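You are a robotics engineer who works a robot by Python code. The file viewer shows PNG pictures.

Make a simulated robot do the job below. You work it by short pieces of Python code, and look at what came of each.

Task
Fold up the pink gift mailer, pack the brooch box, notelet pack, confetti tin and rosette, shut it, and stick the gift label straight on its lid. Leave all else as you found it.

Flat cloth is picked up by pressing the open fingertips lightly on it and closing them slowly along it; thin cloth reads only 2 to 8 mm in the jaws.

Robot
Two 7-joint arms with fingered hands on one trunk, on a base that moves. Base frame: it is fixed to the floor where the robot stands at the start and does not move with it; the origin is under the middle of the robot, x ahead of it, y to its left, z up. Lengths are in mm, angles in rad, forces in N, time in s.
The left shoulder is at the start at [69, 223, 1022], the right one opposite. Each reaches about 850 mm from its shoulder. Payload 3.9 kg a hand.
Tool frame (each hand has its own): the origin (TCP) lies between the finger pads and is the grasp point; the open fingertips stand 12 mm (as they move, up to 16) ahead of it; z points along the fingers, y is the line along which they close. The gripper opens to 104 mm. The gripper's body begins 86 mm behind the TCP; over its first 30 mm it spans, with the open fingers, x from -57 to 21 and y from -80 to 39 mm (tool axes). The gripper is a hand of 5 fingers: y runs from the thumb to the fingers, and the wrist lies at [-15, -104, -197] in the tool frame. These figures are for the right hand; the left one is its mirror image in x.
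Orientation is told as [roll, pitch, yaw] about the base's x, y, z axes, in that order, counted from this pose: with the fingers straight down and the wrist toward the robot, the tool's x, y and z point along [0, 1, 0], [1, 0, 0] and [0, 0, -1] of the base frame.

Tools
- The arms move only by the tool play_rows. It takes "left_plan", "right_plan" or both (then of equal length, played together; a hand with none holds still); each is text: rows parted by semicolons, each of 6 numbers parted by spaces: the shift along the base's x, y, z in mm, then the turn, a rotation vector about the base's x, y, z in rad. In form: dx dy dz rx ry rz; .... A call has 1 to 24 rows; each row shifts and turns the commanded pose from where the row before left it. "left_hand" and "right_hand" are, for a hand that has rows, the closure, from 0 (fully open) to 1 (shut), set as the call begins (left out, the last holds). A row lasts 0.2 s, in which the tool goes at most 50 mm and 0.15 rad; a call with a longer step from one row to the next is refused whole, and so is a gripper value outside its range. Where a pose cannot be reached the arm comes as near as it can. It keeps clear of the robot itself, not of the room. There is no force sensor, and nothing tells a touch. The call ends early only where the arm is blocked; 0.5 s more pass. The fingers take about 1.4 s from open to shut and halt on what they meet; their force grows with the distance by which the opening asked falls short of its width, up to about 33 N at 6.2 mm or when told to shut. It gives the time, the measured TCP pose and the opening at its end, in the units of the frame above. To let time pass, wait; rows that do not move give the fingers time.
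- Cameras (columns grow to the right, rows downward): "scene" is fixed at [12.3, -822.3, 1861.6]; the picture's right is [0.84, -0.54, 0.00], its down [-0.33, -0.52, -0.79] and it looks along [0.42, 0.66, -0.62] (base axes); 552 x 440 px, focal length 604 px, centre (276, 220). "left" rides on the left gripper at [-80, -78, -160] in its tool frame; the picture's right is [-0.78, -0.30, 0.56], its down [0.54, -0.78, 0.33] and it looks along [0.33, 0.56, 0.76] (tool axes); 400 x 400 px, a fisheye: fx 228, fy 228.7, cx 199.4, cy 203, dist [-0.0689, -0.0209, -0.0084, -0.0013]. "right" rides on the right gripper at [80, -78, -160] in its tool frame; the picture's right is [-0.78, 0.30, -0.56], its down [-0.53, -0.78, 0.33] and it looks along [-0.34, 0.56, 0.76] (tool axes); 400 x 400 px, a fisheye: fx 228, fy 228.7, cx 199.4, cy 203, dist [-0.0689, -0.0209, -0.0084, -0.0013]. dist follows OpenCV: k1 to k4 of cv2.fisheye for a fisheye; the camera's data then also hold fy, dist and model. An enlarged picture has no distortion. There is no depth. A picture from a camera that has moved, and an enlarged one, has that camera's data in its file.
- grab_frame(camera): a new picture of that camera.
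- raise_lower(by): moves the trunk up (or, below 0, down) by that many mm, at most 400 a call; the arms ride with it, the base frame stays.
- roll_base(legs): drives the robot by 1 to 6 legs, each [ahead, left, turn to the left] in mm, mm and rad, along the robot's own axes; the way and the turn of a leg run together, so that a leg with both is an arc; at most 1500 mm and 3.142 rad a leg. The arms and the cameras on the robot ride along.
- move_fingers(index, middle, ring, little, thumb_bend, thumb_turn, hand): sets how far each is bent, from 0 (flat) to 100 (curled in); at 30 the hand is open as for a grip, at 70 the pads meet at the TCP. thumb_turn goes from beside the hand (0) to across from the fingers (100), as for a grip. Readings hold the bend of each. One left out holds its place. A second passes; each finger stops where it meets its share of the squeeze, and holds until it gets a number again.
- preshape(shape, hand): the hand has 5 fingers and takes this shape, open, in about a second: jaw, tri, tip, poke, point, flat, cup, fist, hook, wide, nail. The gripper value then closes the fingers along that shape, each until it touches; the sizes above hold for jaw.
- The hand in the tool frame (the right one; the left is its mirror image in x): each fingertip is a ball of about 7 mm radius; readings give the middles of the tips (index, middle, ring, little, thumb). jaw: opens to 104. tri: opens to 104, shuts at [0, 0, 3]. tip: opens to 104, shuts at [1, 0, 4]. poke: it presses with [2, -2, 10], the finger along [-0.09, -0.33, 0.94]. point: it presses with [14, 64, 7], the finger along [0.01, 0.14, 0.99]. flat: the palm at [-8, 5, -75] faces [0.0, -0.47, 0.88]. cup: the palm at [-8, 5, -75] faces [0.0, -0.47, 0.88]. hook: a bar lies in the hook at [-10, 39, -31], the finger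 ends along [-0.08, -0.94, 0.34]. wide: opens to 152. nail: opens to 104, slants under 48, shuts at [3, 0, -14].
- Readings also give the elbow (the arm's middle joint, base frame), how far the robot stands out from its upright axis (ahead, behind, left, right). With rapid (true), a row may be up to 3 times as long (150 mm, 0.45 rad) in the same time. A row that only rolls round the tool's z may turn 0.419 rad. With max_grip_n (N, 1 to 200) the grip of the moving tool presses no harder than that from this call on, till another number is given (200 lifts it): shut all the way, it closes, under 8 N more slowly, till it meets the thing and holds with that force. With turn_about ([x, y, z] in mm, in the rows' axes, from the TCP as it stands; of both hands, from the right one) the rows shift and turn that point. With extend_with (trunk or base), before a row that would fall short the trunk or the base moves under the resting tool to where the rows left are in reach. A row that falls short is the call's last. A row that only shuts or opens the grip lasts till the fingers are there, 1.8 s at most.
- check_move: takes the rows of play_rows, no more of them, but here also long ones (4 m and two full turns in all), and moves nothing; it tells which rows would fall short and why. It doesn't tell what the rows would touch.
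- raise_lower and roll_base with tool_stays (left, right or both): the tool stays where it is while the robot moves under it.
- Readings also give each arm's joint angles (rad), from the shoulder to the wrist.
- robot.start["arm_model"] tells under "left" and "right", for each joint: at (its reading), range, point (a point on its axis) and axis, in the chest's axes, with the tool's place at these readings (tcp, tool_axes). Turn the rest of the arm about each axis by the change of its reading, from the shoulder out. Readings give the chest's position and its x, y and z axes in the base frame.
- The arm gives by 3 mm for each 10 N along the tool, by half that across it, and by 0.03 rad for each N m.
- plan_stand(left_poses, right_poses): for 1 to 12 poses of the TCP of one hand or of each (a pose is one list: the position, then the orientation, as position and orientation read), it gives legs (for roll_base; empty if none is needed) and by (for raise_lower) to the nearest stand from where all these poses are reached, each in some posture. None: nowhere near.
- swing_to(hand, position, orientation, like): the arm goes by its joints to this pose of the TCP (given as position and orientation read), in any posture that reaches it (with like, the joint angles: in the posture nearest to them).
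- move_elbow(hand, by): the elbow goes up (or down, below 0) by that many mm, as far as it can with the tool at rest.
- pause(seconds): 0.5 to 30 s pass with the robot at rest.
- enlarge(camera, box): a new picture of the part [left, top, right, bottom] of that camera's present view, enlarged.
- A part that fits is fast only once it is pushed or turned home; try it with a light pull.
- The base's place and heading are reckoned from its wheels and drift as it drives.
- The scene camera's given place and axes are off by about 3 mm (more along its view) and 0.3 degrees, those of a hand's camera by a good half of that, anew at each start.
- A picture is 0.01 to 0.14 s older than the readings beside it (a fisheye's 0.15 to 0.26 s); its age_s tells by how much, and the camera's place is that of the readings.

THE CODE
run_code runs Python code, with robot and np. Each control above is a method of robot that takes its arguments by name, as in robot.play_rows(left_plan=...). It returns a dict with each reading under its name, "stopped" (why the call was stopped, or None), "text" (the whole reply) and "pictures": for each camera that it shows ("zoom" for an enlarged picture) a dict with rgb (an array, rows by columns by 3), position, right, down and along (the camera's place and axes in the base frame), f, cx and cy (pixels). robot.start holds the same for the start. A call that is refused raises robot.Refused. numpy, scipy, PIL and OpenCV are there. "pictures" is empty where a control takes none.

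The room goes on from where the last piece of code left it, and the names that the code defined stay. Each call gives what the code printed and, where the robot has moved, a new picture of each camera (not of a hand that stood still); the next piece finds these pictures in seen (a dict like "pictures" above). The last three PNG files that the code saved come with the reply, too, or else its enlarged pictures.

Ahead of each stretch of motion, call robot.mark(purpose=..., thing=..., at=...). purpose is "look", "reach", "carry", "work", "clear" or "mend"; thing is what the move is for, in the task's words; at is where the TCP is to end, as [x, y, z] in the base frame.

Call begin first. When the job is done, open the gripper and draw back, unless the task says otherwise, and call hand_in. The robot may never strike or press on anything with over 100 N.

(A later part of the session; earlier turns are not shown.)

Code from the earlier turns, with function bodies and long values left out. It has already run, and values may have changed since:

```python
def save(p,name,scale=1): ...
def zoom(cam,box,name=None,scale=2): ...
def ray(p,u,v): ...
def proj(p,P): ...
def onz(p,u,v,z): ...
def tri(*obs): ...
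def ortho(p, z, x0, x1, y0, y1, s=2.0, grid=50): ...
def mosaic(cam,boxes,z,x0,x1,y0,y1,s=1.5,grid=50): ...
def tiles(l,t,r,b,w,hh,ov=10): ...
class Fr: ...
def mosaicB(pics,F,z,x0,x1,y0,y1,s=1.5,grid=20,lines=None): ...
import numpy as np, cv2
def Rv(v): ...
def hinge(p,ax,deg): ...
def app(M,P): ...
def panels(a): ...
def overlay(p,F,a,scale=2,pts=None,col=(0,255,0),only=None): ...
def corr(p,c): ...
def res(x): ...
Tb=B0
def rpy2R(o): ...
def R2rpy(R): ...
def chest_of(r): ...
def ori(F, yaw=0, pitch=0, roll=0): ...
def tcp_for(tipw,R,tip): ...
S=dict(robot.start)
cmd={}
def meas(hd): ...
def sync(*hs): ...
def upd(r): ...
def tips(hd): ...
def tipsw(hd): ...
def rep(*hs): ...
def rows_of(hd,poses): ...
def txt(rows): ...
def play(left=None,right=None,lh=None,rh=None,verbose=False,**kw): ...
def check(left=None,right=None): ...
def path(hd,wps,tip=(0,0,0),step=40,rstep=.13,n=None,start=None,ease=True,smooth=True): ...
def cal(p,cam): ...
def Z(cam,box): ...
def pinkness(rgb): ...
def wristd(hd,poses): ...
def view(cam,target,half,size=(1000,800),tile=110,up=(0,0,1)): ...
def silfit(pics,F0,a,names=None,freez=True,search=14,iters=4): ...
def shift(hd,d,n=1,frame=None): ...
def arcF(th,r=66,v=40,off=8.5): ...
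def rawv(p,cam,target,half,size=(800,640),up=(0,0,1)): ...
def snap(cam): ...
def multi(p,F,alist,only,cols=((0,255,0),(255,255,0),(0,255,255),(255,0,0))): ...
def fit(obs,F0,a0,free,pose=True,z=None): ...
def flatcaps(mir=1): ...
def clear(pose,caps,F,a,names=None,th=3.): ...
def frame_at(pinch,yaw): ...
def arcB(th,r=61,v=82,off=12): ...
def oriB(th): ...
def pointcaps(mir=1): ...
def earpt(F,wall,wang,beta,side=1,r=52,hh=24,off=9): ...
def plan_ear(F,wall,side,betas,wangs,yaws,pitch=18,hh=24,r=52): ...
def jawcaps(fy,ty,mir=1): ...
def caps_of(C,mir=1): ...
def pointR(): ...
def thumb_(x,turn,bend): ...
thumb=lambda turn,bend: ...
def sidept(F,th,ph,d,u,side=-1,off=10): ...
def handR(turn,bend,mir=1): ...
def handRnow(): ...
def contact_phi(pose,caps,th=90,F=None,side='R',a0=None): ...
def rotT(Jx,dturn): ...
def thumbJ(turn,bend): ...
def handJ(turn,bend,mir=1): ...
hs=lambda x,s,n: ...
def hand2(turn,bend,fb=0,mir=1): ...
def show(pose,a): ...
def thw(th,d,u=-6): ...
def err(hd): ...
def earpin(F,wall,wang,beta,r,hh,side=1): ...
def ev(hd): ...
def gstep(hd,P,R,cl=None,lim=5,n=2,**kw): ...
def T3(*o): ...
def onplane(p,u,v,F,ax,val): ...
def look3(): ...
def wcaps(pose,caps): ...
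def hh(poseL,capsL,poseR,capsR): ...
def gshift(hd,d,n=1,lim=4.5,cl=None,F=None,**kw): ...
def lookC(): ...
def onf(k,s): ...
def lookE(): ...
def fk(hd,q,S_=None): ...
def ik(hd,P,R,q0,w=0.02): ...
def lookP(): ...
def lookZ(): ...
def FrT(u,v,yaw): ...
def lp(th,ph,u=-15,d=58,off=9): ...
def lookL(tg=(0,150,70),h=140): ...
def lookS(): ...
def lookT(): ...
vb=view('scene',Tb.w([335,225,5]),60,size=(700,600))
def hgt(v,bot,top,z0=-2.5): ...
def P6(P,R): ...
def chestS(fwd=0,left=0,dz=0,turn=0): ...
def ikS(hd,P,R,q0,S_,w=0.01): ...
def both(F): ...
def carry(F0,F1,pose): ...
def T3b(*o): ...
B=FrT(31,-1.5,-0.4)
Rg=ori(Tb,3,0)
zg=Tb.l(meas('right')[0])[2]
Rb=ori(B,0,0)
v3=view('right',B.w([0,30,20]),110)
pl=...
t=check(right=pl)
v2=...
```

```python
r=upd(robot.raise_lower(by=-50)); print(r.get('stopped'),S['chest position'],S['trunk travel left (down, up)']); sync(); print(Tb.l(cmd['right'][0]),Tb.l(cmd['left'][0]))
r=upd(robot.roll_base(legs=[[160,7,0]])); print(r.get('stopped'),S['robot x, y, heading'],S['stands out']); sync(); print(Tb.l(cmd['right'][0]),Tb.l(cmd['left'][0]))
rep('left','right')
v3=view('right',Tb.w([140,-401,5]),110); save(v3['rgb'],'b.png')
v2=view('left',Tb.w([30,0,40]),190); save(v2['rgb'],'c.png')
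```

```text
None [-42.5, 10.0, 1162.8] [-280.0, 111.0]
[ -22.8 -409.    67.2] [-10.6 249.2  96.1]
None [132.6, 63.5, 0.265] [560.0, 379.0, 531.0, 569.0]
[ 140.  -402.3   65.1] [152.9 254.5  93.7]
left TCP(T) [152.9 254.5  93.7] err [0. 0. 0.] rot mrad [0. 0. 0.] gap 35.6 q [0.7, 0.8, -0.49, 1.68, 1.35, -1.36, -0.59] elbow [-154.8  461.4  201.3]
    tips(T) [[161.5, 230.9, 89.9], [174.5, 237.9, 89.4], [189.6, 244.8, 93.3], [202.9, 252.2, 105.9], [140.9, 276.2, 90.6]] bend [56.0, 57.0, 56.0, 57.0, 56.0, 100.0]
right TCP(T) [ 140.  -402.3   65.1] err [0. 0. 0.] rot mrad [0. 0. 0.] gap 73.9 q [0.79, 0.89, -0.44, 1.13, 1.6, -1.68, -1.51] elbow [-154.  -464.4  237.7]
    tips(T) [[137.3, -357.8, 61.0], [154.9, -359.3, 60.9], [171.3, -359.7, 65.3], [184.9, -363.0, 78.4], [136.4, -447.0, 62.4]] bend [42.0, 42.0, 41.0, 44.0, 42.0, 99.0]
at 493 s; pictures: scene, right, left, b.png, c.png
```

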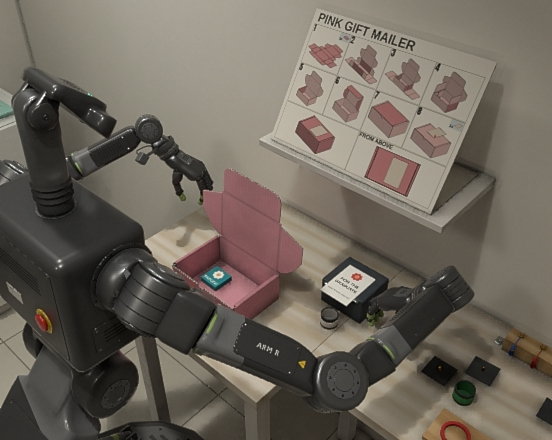

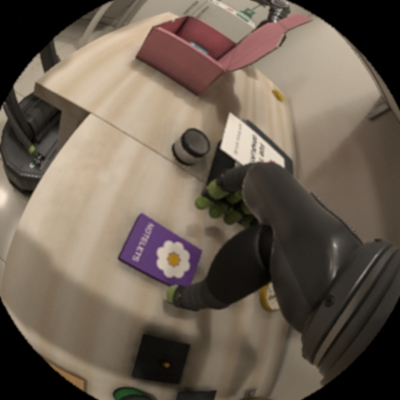

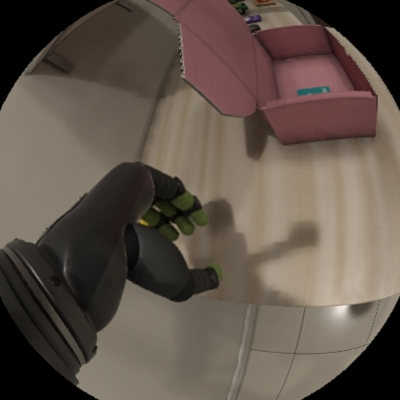

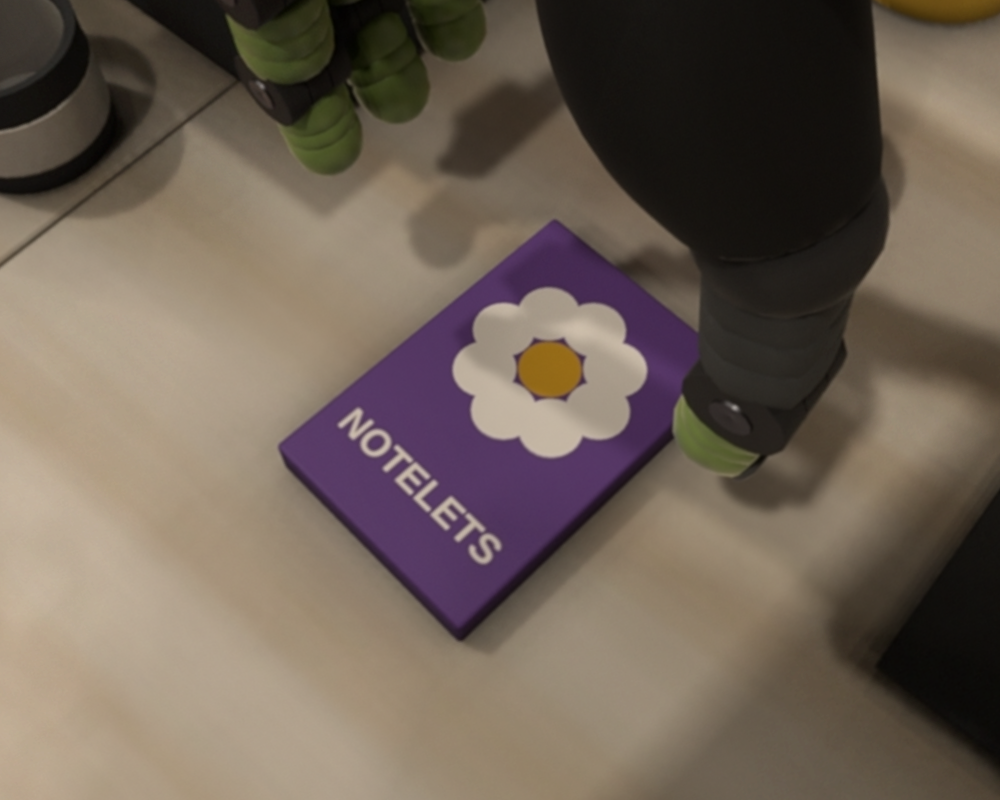

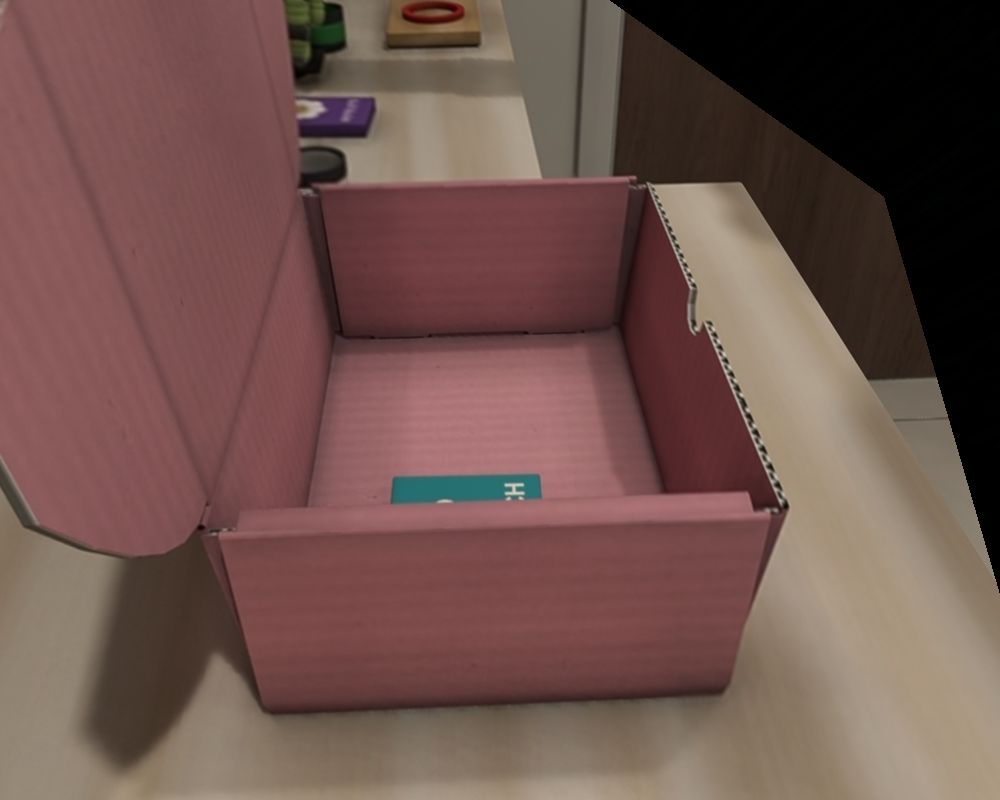

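```python
for z in (6,8,10):
    Q=np.array([onplane(v3,*p,Tb,2,z) for p in [(555,219),(279,447),(460,628)]]); print(z,Q.tolist(),(Q[0]+Q[2])/2,np.linalg.norm(Q[0]-Q[1]).round(1),np.linalg.norm(Q[2]-Q[1]).round(1),np.degrees(np.arctan2(*(Q[0]-Q[1])[[1,0]])).round(1))
print('box',onplane(v2,265,713,Tb,2,-3),onplane(v2,728,693,Tb,2,-3),onplane(v2,220,535,Tb,2,79),onplane(v2,771,513,Tb,2,79))
Q=np.array([onplane(v3,*p,Tb,2,7.5) for p in [(555,219),(279,447),(460,628)]]); cN=(Q[0]+Q[2])/2; yN=np.degrees(np.arctan2(*(Q[0]-Q[1])[[1,0]]))
Rg=ori(Tb,90+yN,0); g=cN[:2]+[-2,0]
r=play(right=path('right',[(Tb.w([*g,35]),Rg),(Tb.w([*g,10]),Rg)],n=4))
print(ev('right'),S['right_finger_gap'],Tb.l(tipsw('right')).round(1).tolist())
v3=view('right',Tb.w([*g,5]),70); save(v3['rgb'],'b.png')
v2=view('left',Tb.w([*g,5]),70); save(v2['rgb'],'c.png')
v1=view('scene',Tb.w([*g,5]),90); save(v1['rgb'],'a.png')
```

```text
6 [[185.2, -379.7, 6.0], [100.2, -372.7, 6.0], [95.7, -428.4, 6.0]] [ 140.4 -404.     6. ] 85.3 55.9 -4.7
8 [[184.0, -380.6, 8.0], [99.8, -373.6, 8.0], [95.3, -428.8, 8.0]] [ 139.7 -404.7    8. ] 84.5 55.4 -4.8
10 [[182.8, -381.4, 10.0], [99.4, -374.5, 10.0], [94.9, -429.2, 10.0]] [ 138.9 -405.3   10. ] 83.7 54.9 -4.7
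box [110.9 102.3  -3. ] [-37.1 104.2  -3. ] [109.8 105.   79. ] [-36. 106.  79.]
[-0.6  0.8 -0.5] 73.9 [[134.5, -359.2, 5.4], [152.2, -360.7, 5.3], [168.6, -361.1, 9.6], [182.2, -364.4, 22.7], [133.6, -448.4, 6.8]]
at 494 s; pictures: scene, right, b.png, c.png, a.png
```

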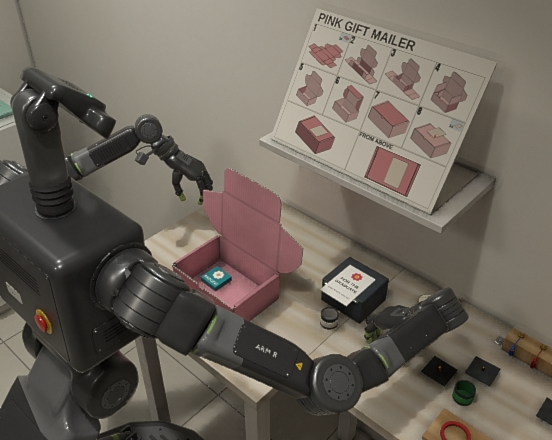

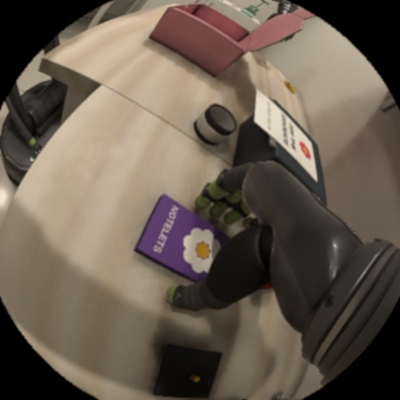

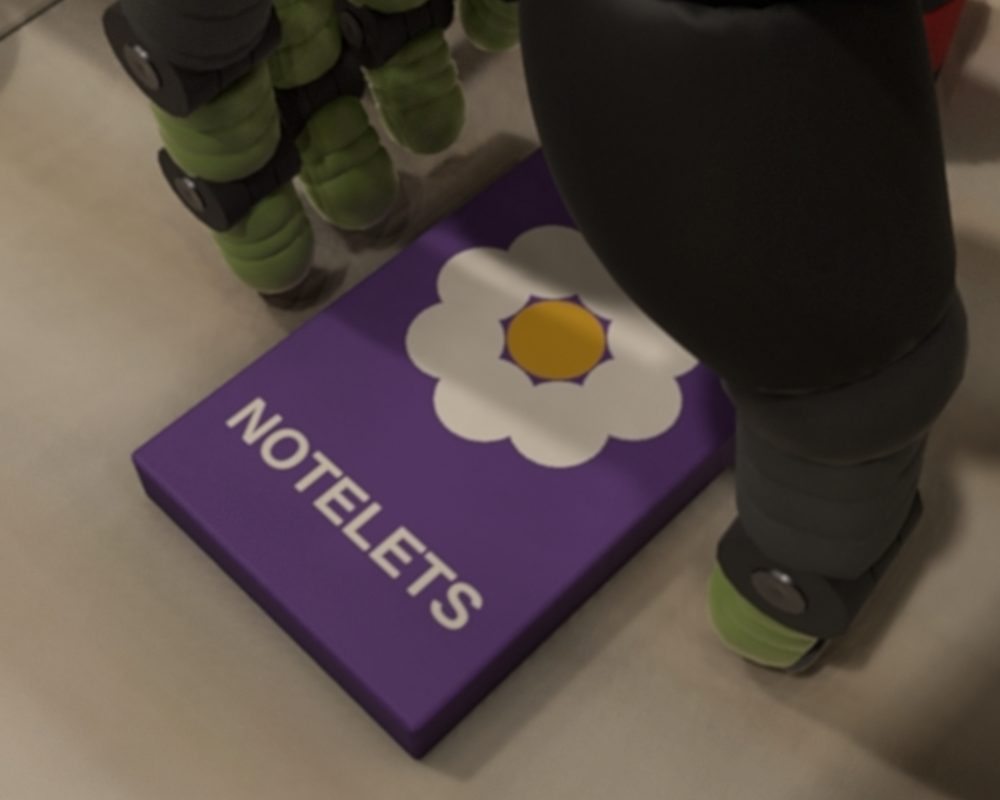

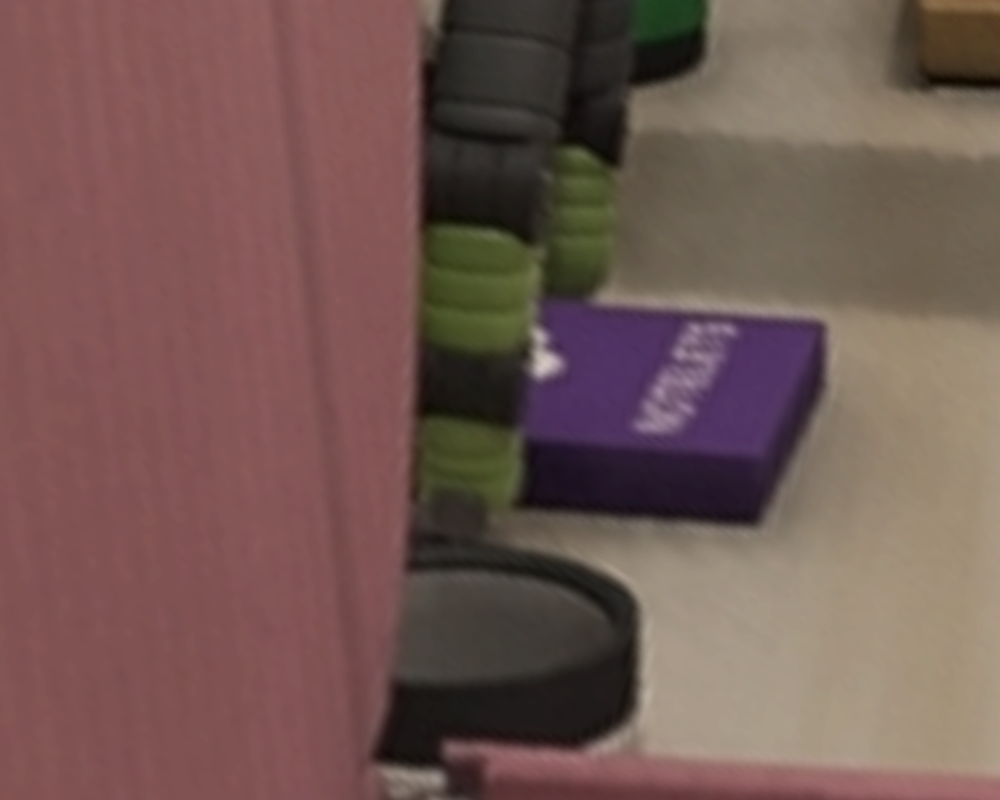

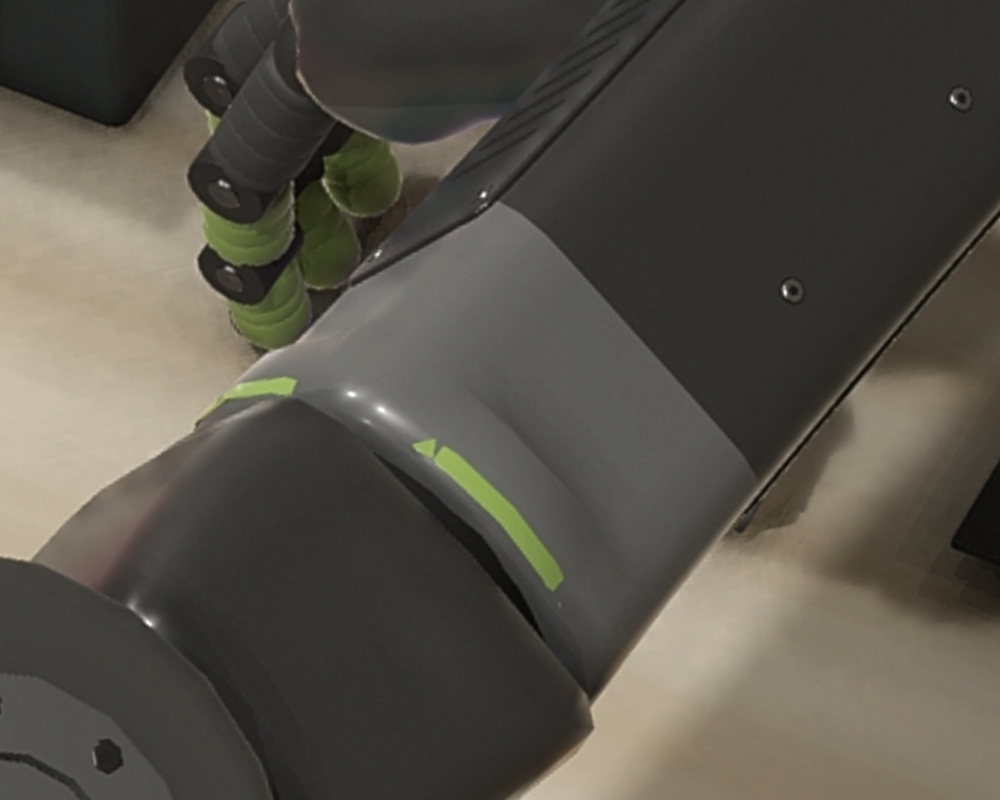

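```python
r=play(right=path('right',[(Tb.w([*g,9]),Rg)],n=3,ease=False),rh=1.0,max_grip_n=10)
print(ev('right'),S['right_finger_gap'],Tb.l(tipsw('right')).round(1).tolist())
zg=Tb.l(meas('right')[0])[2]; print(zg)
B=FrT(33,-2,-0.4); Rb=ori(B,0,0)
if 45<S['right_finger_gap']<60:
    robot.mark(purpose='carry',thing='notelet pack',at=[float(x) for x in B.w([8,-38,zg+3])])
    pl=path('right',[(Tb.w([g[0]-2,g[1],35]),Rg),(Tb.w([75,-350,90]),ori(Tb,50,0)),(Tb.w([32,-235,115]),ori(Tb,10,0)),(B.w([0,-110,115]),Rb),(B.w([3,-34,92]),Rb)],step=42)
    t=check(right=pl)
    if 'every row' in t['text']:
        r=play(right=pl); print(ev('right'),S['right_finger_gap'])
        lookL((0,-20,60),150)
```

```text
[-1.   0.6  0.4] 50.9 [[133.6, -372.1, 5.2], [150.1, -373.5, 6.1], [167.0, -375.2, 10.0], [183.4, -364.6, 21.4], [133.9, -438.0, 6.3]]
9.399999999999977
every row is in reach
right fingertips at the last pose, as now bent (base frame): [[526.0, 132.0, 873.0], [531.0, 115.0, 873.0], [534.0, 99.0, 877.0], [549.0, 87.0, 889.0], [464.0, 110.0, 874.0]]
[-3.2 -0.2  3.1] 50.7
at 501 s; pictures: scene, right, a.png, b.png, c.png
```

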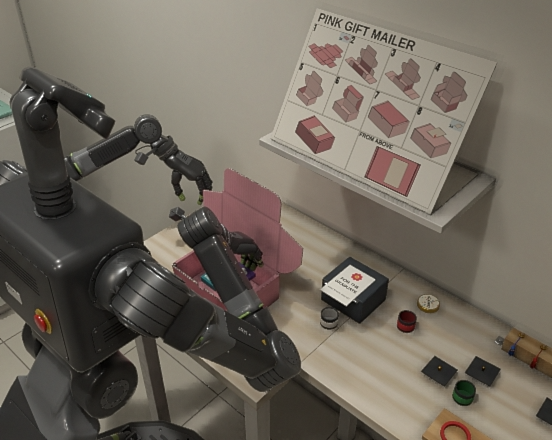

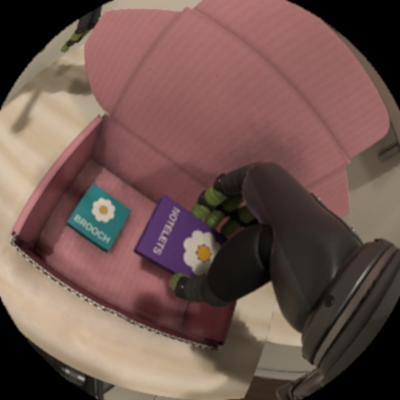

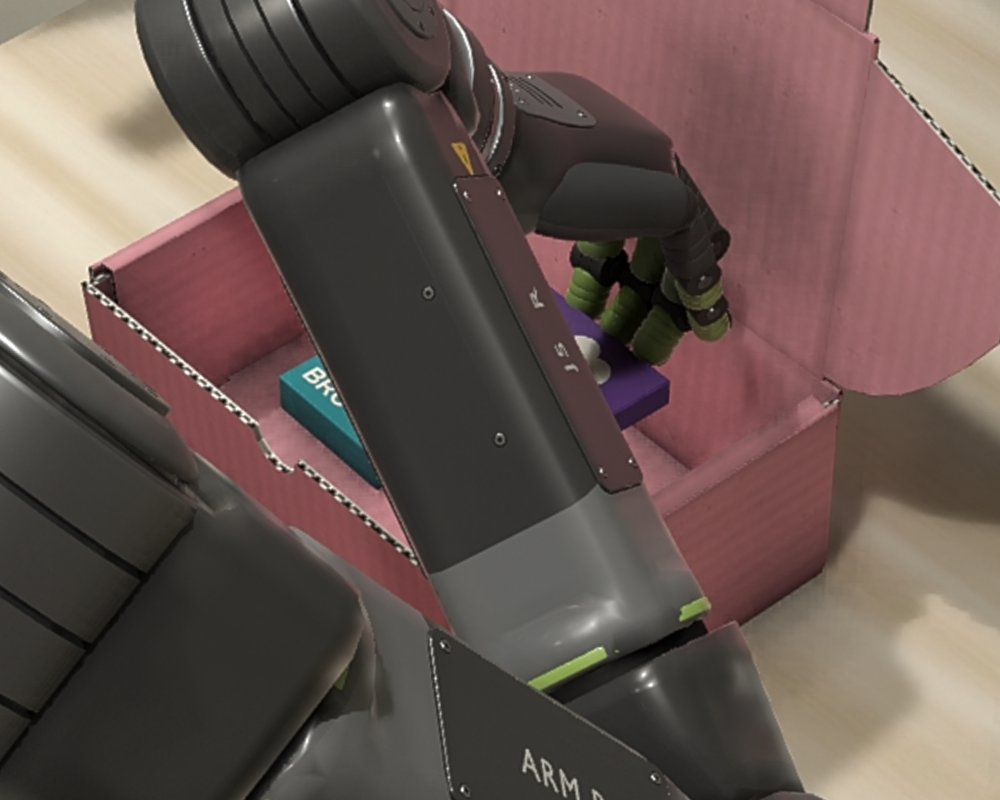

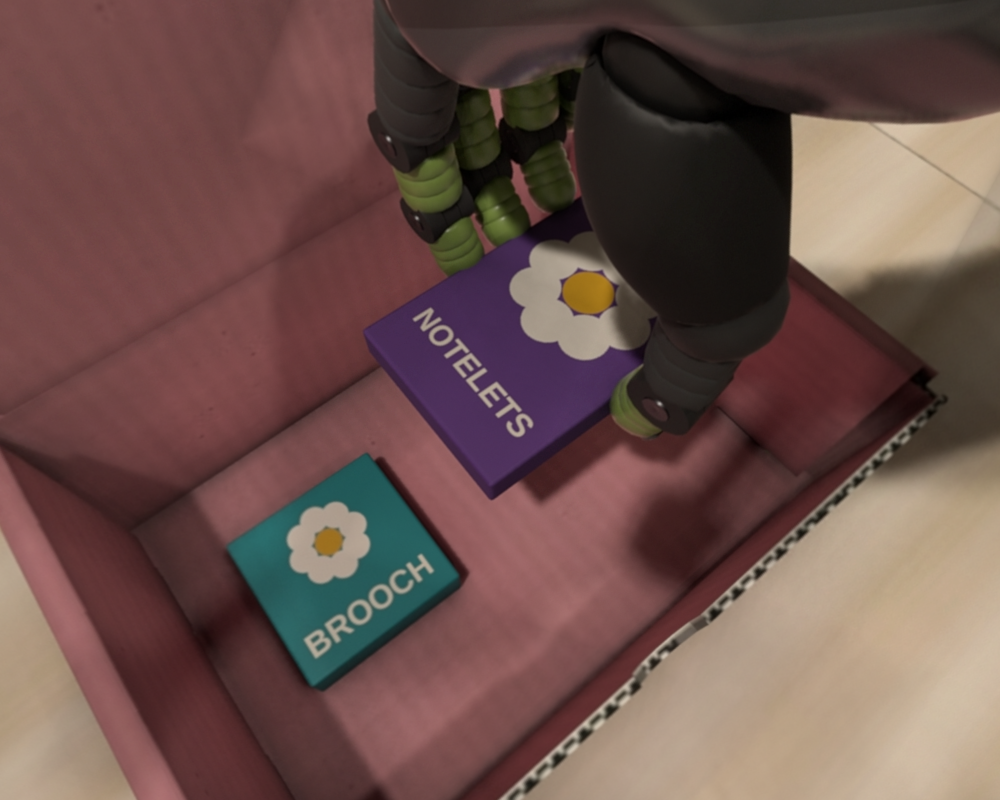

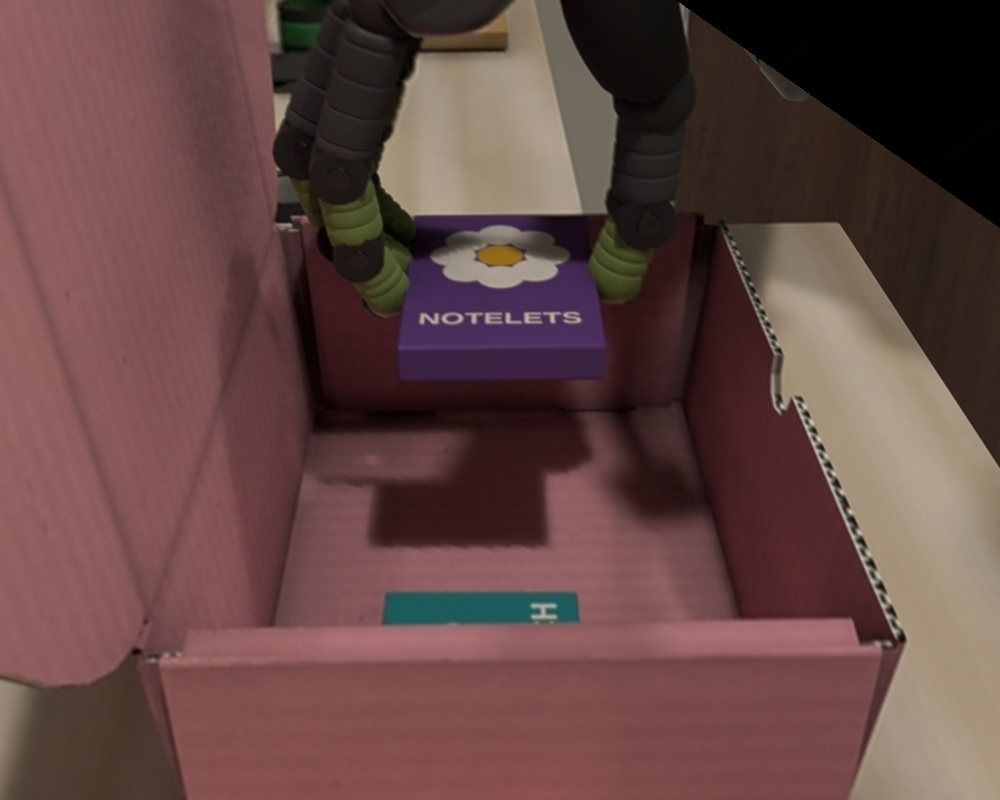

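```python
rep('right')
v3=view('right',B.w((0,-20,60)),150)
print('brooch',[onplane(v3,*p,B,2,14).tolist() for p in [(227,549),(369,453),(461,574),(314,686)]])
zt=B.l(meas('right')[0])[2]-2.5
print('note',[onplane(v3,*p,B,2,zt).tolist() for p in [(364,330),(491,484)]], B.l(meas('right')[0]))
print('box',onplane(v3,135,528,B,2,0),onplane(v3,943,398,B,2,77),onplane(v3,805,477,B,2,0))
```

```text
right TCP(T) [ 32.6 -36.2  96.1] err [-3.2 -0.2  3.1] rot mrad [-4.   1.  -0.1] gap 50.7 q [0.64, 0.3, -0.96, 2.27, 0.14, -2.0, 1.04] elbow [-127.5 -297.5  125.7]
    tips(T) [[63.4, -29.9, 91.7], [63.9, -47.2, 92.7], [63.5, -64.2, 96.6], [75.3, -79.8, 107.9], [-1.6, -35.7, 92.9]] bend [51.0, 51.0, 52.0, 44.0, 50.0, 100.0]
brooch [[33.3, 71.2, 14.0], [31.9, 14.4, 14.0], [-23.2, 15.8, 14.0], [-21.7, 72.0, 14.0]]
note [[25.5, 5.3, 92.6], [-29.1, 6.7, 92.6]] [ -0.2 -34.2  95.1]
box [67.6 94.4 -0. ] [ -83.6 -108.4   77. ] [ -72.8 -107.1    0. ]
at 501 s; pictures: 3488_zoom.png, 3489_zoom.png, 3490_zoom.png
```

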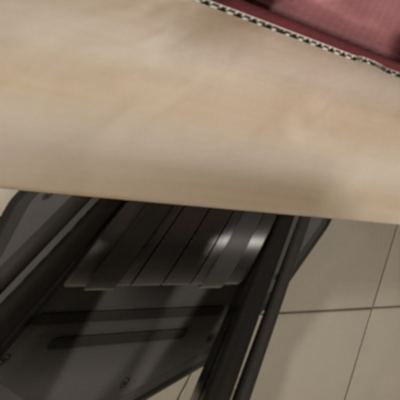

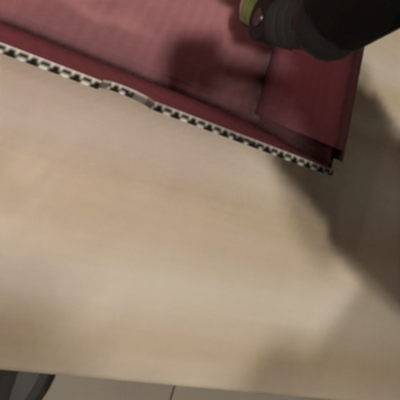

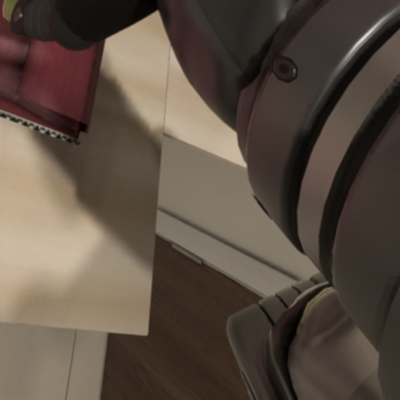

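```python
r=play(right=path('right',[(B.w([6,-35,55]),Rb)],n=2)); print(ev('right'),Tb.l(S['right_elbow']))
if Tb.l(S['right_elbow'])[2]>95 or Tb.l(S['right_elbow'])[0]<-190:
    r=play(right=path('right',[(B.w([6,-35,11.5]),Rb)],n=3)); print(ev('right'),Tb.l(S['right_elbow']),B.l(meas('right')[0]))
lookL((0,-20,20),120)
```

```text
[-3.8 -0.4  2. ] [-144.9 -304.7  111.9]
[-1.3  0.5  1.2] [-165.  -316.4  104.9] [  4.7 -34.6  12.7]
at 503 s; pictures: scene, right, a.png, b.png, c.png
```

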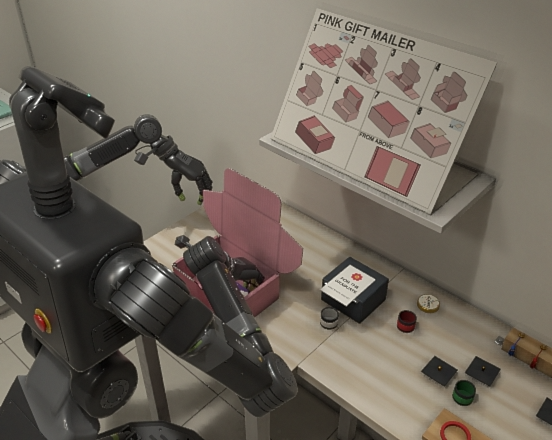

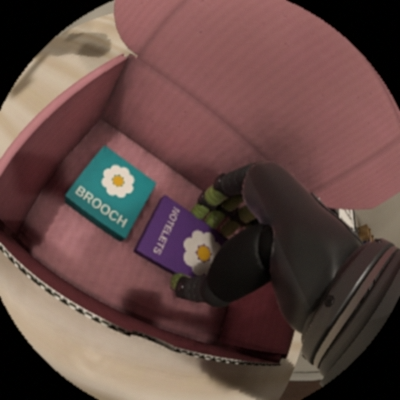

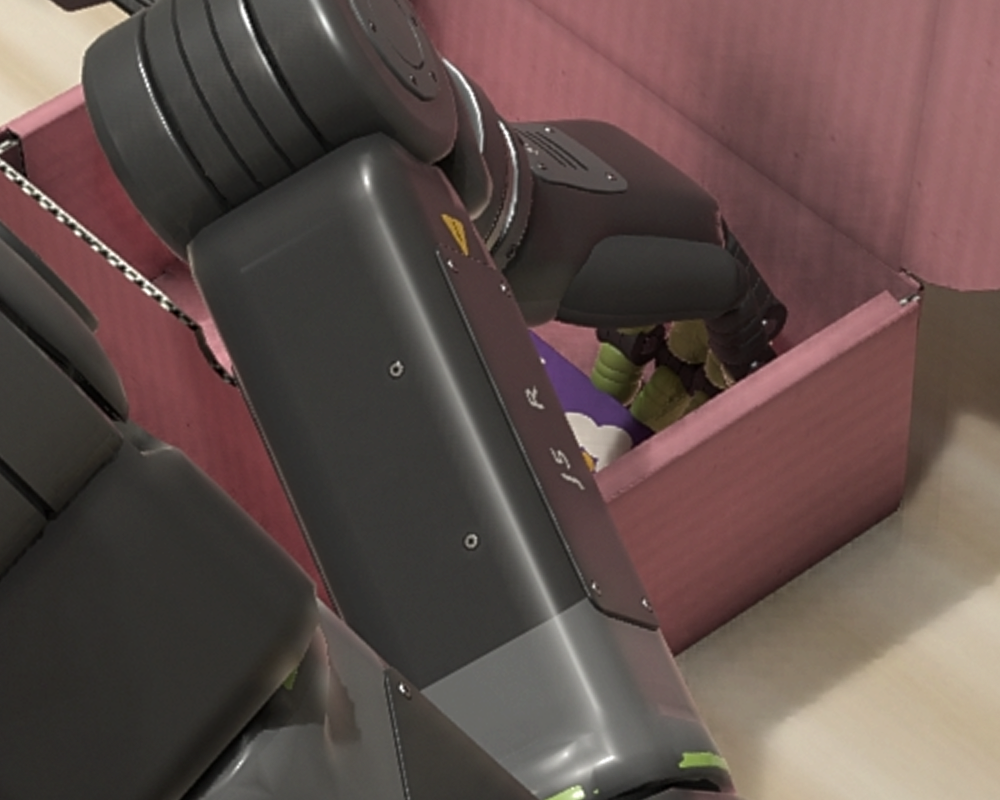

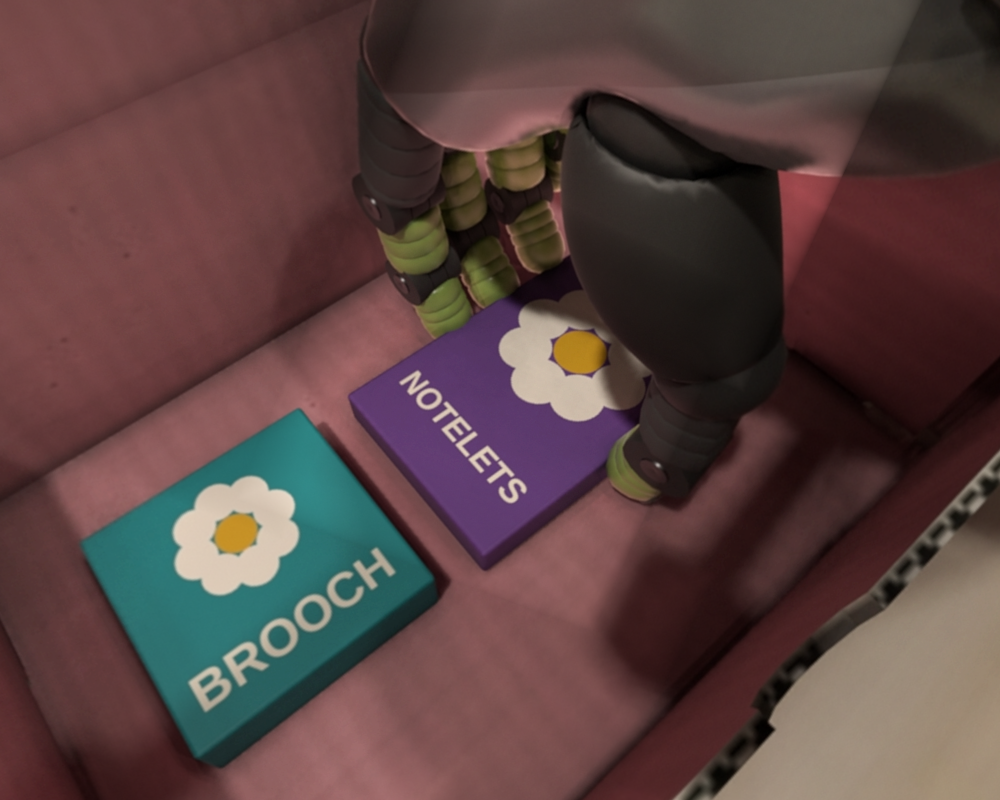

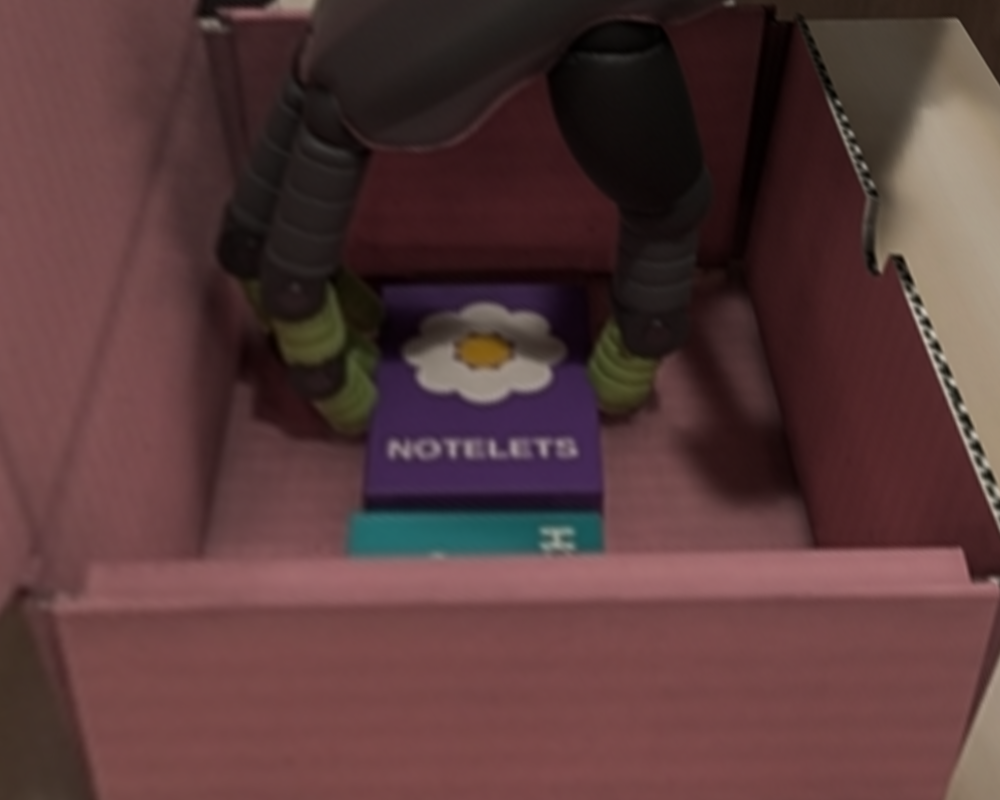

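```python
robot.mark(purpose='clear',thing='notelet pack',at=[float(x) for x in B.w([4,-35,105])])
r=play(right=path('right',[(B.w([6,-35,10.5]),Rb)],n=1,ease=False),rh=0.40); print(S['right_finger_gap'],ev('right'))
if S['right_finger_gap']<58: r=play(right=[cmd['right']]); print(S['right_finger_gap'])
pR=path('right',[(B.w([5,-35,60]),Rb),(B.w([2,-42,104]),Rb),(Tb.w([28,-190,112]),ori(Tb,0,0)),(Tb.w([75,-355,95]),ori(Tb,-5,0)),(Tb.w([190,-399,68]),ori(Tb,-8,0)),(Tb.w([290,-400,62]),ori(Tb,-8,0)),(Tb.w([322,-400,52]),ori(Tb,-8,0))],step=44)
k=4
pL=path('left',[(Tb.w([250,248,88]),ori(Tb,-25,0)),(Tb.w([322,226,58]),ori(Tb,0,0))],n=len(pR)-k)
print(len(pR),wristd('right',pR),wristd('left',pL))
t=check(right=pR); t2=check(left=pL)
if 'every row' in t['text'] and 'every row' in t2['text']:
    r=play(right=pR[:k]); print(Tb.l(cmd['right'][0]),ev('right'))
    robot.mark(purpose='reach',thing='confetti tin and rosette',at=[float(x) for x in Tb.w([333,-398,9])])
    r=play(right=pR[k:],left=pL,rh=0.30,lh=0.28); rep('left','right')
    v3=view('right',Tb.w([333,-398,5]),90); save(v3['rgb'],'b.png')
    v2=view('left',Tb.w([340,225,5]),80); save(v2['rgb'],'c.png')
    v1=view('scene',Tb.w([230,-380,170]),260); save(v1['rgb'],'a.png')
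```

```text
54.6 [-1.5  1.1  0.3]
62.5
18 [331, 313, 297, 280, 261, 249, 249, 259, 279, 306, 334, 369, 410, 451, 488, 523, 559, 578] [454, 458, 462, 466, 471, 476, 482, 488, 496, 504, 514, 526, 538, 545]
every row is in reach
right fingertips at the last pose, as now bent (base frame): [[905.0, -148.0, 832.0], [907.0, -165.0, 832.0], [908.0, -182.0, 836.0], [911.0, -195.0, 847.0], [829.0, -163.0, 833.0]]
every row is in reach
left fingertips at the last pose, as now bent (base frame): [[732.0, 448.0, 837.0], [727.0, 464.0, 837.0], [724.0, 480.0, 841.0], [721.0, 495.0, 853.0], [682.0, 440.0, 838.0]]
[ 31.3 -72.4 108.9] [-2.4  2.   1.6]
left TCP(T) [322.  225.2  58. ] err [-0.  -0.8  0. ] rot mrad [ 6.  -3.  -1.1] gap 72.9 q [0.93, 0.38, -0.62, 1.21, 0.47, -1.22, 0.41] elbow [-66.5 343.1 198.9]
    tips(T) [[365.9, 219.1, 53.8], [366.1, 236.6, 54.0], [367.5, 252.5, 58.0], [368.1, 267.6, 72.6], [277.2, 224.5, 54.9]] bend [41.0, 41.0, 41.0, 41.0, 43.0, 99.0]
right TCP(T) [ 318.6 -400.7   52.1] err [-3.4 -0.7  0.1] rot mrad [-4.5  3.7  0.5] gap 71.9 q [0.95, 0.62, -0.55, 1.0, 0.68, -1.07, 0.2] elbow [ -89.4 -397.9  223.8]
    tips(T) [[362.1, -400.8, 47.3], [359.8, -417.2, 48.1], [358.5, -434.6, 52.4], [356.6, -449.4, 65.5], [275.4, -395.1, 49.3]] bend [42.0, 42.0, 42.0, 43.0, 42.0, 99.0]
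at 510 s; pictures: scene, right, left, b.png, c.png, a.png
```

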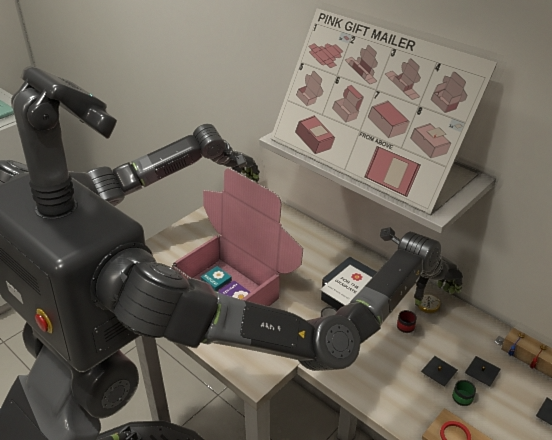

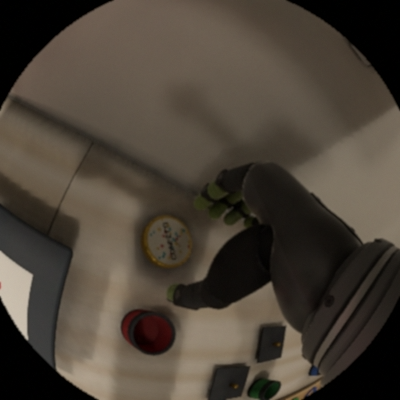

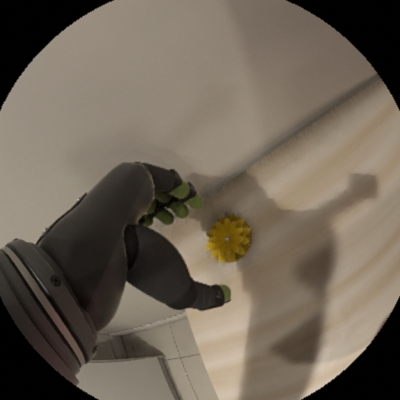

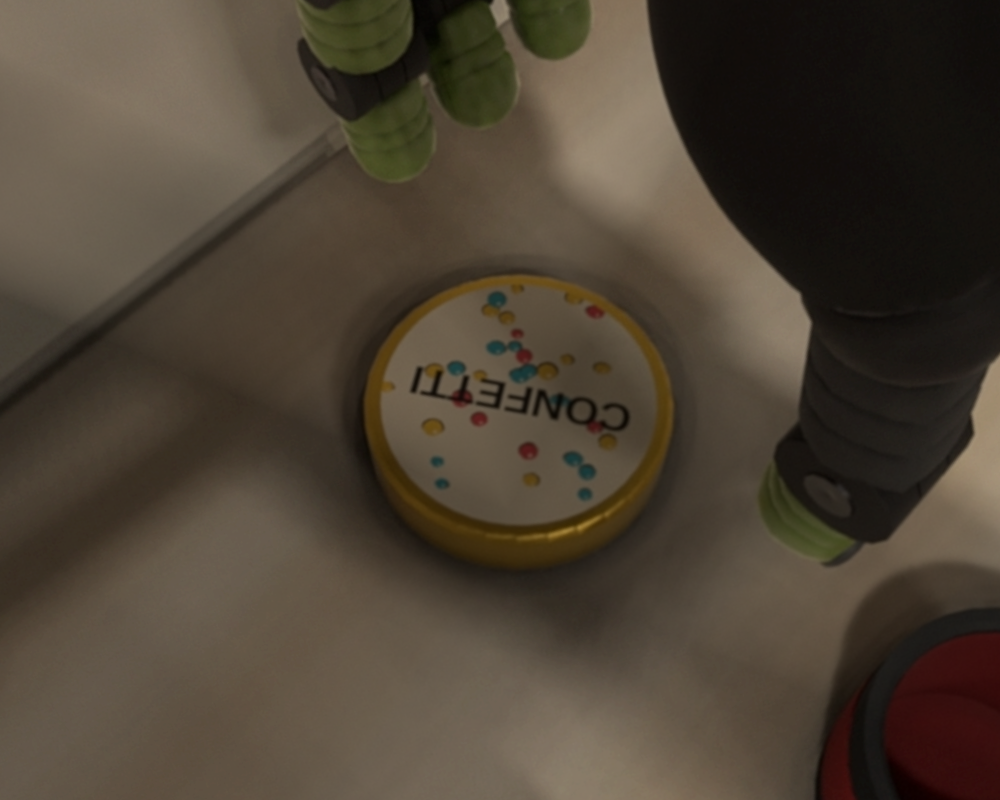

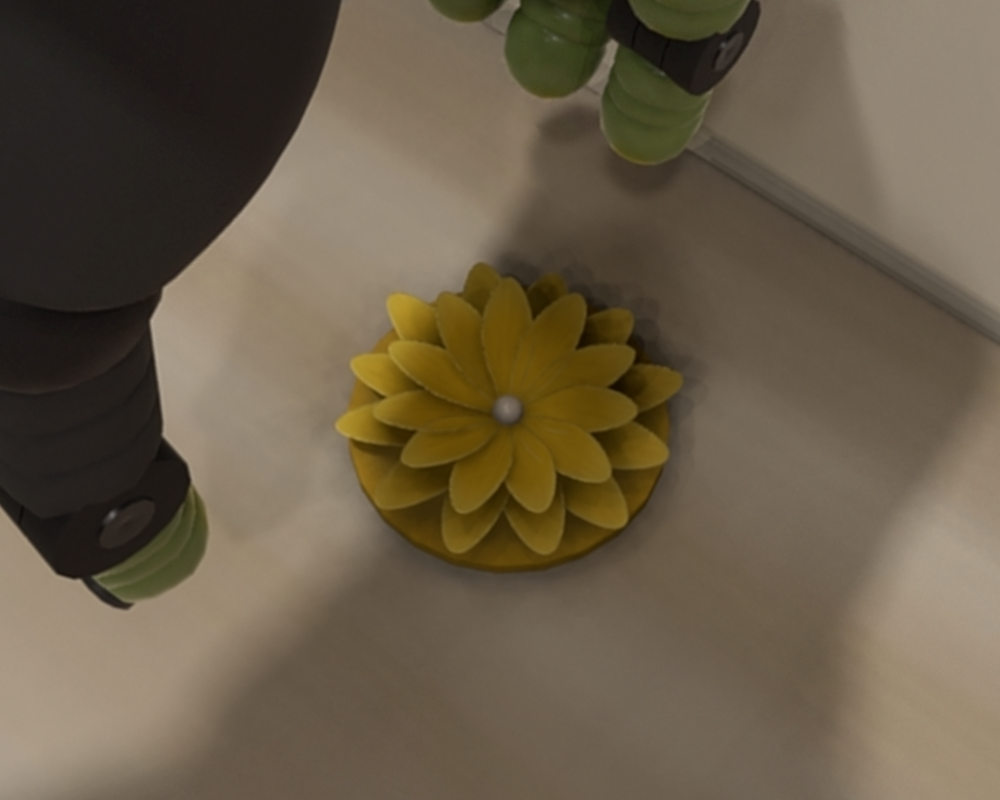

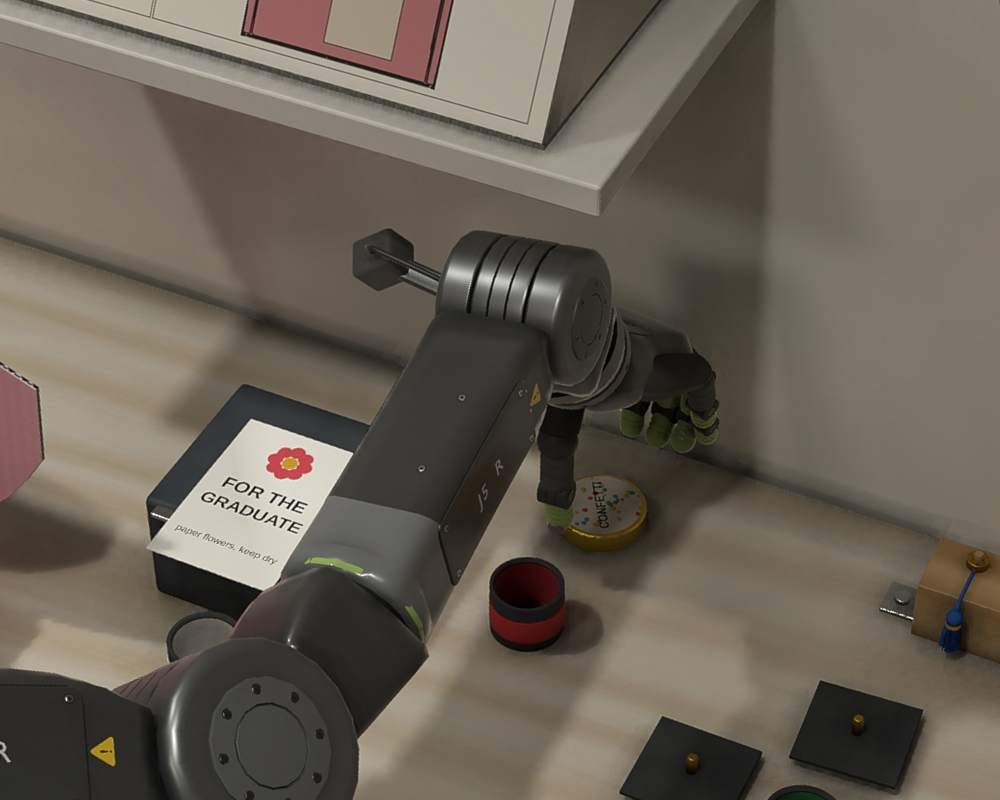

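```python
def circ(v,pts,z):
    Q=np.array([onplane(v,*p,Tb,2,z) for p in pts])[:,:2]; A=np.c_[2*Q,np.ones(len(Q))]; s=np.linalg.lstsq(A,(Q**2).sum(1),rcond=None)[0]; return s[:2].round(1),np.sqrt(s[2]+s[0]**2+s[1]**2).round(1)
for z in (8,10,12): print('tin',z,circ(v3,[(364,405),(520,275),(673,405),(520,540)],z))
print('tin bottom',onplane(v3,520,569,Tb,2,-2.5))
print('edge R',onplane(v3,0,412,Tb,2,-2.5),onplane(v3,335,158,Tb,2,-2.5))
print('ros',circ(v2,[(349,435),(380,515),(510,572),(640,512),(669,425)],-2.5),onplane(v2,508,409,Tb,2,5),onplane(v2,508,409,Tb,2,9))
print('edge L',onplane(v2,690,152,Tb,2,-2.5),onplane(v2,1000,346,Tb,2,-2.5))
print('pearl',T3b((v2,508,409),(vb,367,296)),'petal', onplane(v2,683,381,Tb,2,6), onplane(v2,335,425,Tb,2,6))
print('red',onplane(v3,862,720,Tb,2,30))
```

```text
tin 8 (array([ 329.5, -399. ]), np.float64(27.2))
tin 10 (array([ 328.7, -398.1]), np.float64(26.9))
tin 12 (array([ 328. , -397.3]), np.float64(26.6))
tin bottom [ 310.4 -378.7   -2.5]
edge R [ 402.2 -336.2   -2.5] [ 400.4 -420.2   -2.5]
ros (array([340.7, 223.7]), np.float64(26.3)) [339.5 223.    5. ] [337.8 221.5   9. ]
edge L [406.1 235.   -2.5] [405.8 169.8  -2.5]
pearl (array([339. , 223.6,   4.7]), array([0.9, 0.9])) petal [361.1 204.4   6. ] [319.3 241.6   6. ]
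red [ 251.7 -384.3   30. ]
at 510 s; pictures: none, as the robot has not moved
```

```python
Rt=ori(Tb,-8,0); Rr=ori(Tb,0,0)
pR=path('right',[(Tb.w([330,-395,32]),Rt),(Tb.w([330,-395,10]),Rt)],n=4)
pL=path('left',[(Tb.w([337,220.5,35]),Rr),(Tb.w([338,220.5,11]),Rr)],n=4)
r=play(right=pR,left=pL,lh=0.32)
for hd in ('right','left'): print(hd,ev(hd),S[hd+'_finger_gap'],Tb.l(tipsw(hd)).round(1).tolist())
v3=view('right',Tb.w([329,-398,5]),70); save(v3['rgb'],'b.png')
v2=view('left',Tb.w([340,225,5]),70); save(v2['rgb'],'c.png')
```

```text
right [-1.2  0.5  1.5] 71.9 [[372.3, -394.8, 6.9], [370.0, -411.2, 7.7], [368.6, -428.6, 12.0], [366.6, -443.3, 25.1], [285.6, -388.9, 8.6]]
left [-0.8 -1.   2. ] 69.8 [[379.3, 213.6, 8.5], [379.8, 229.9, 9.5], [379.8, 246.1, 13.1], [381.3, 262.0, 25.7], [293.8, 219.1, 9.8]]
at 511 s; pictures: scene, right, left, b.png, c.png
```

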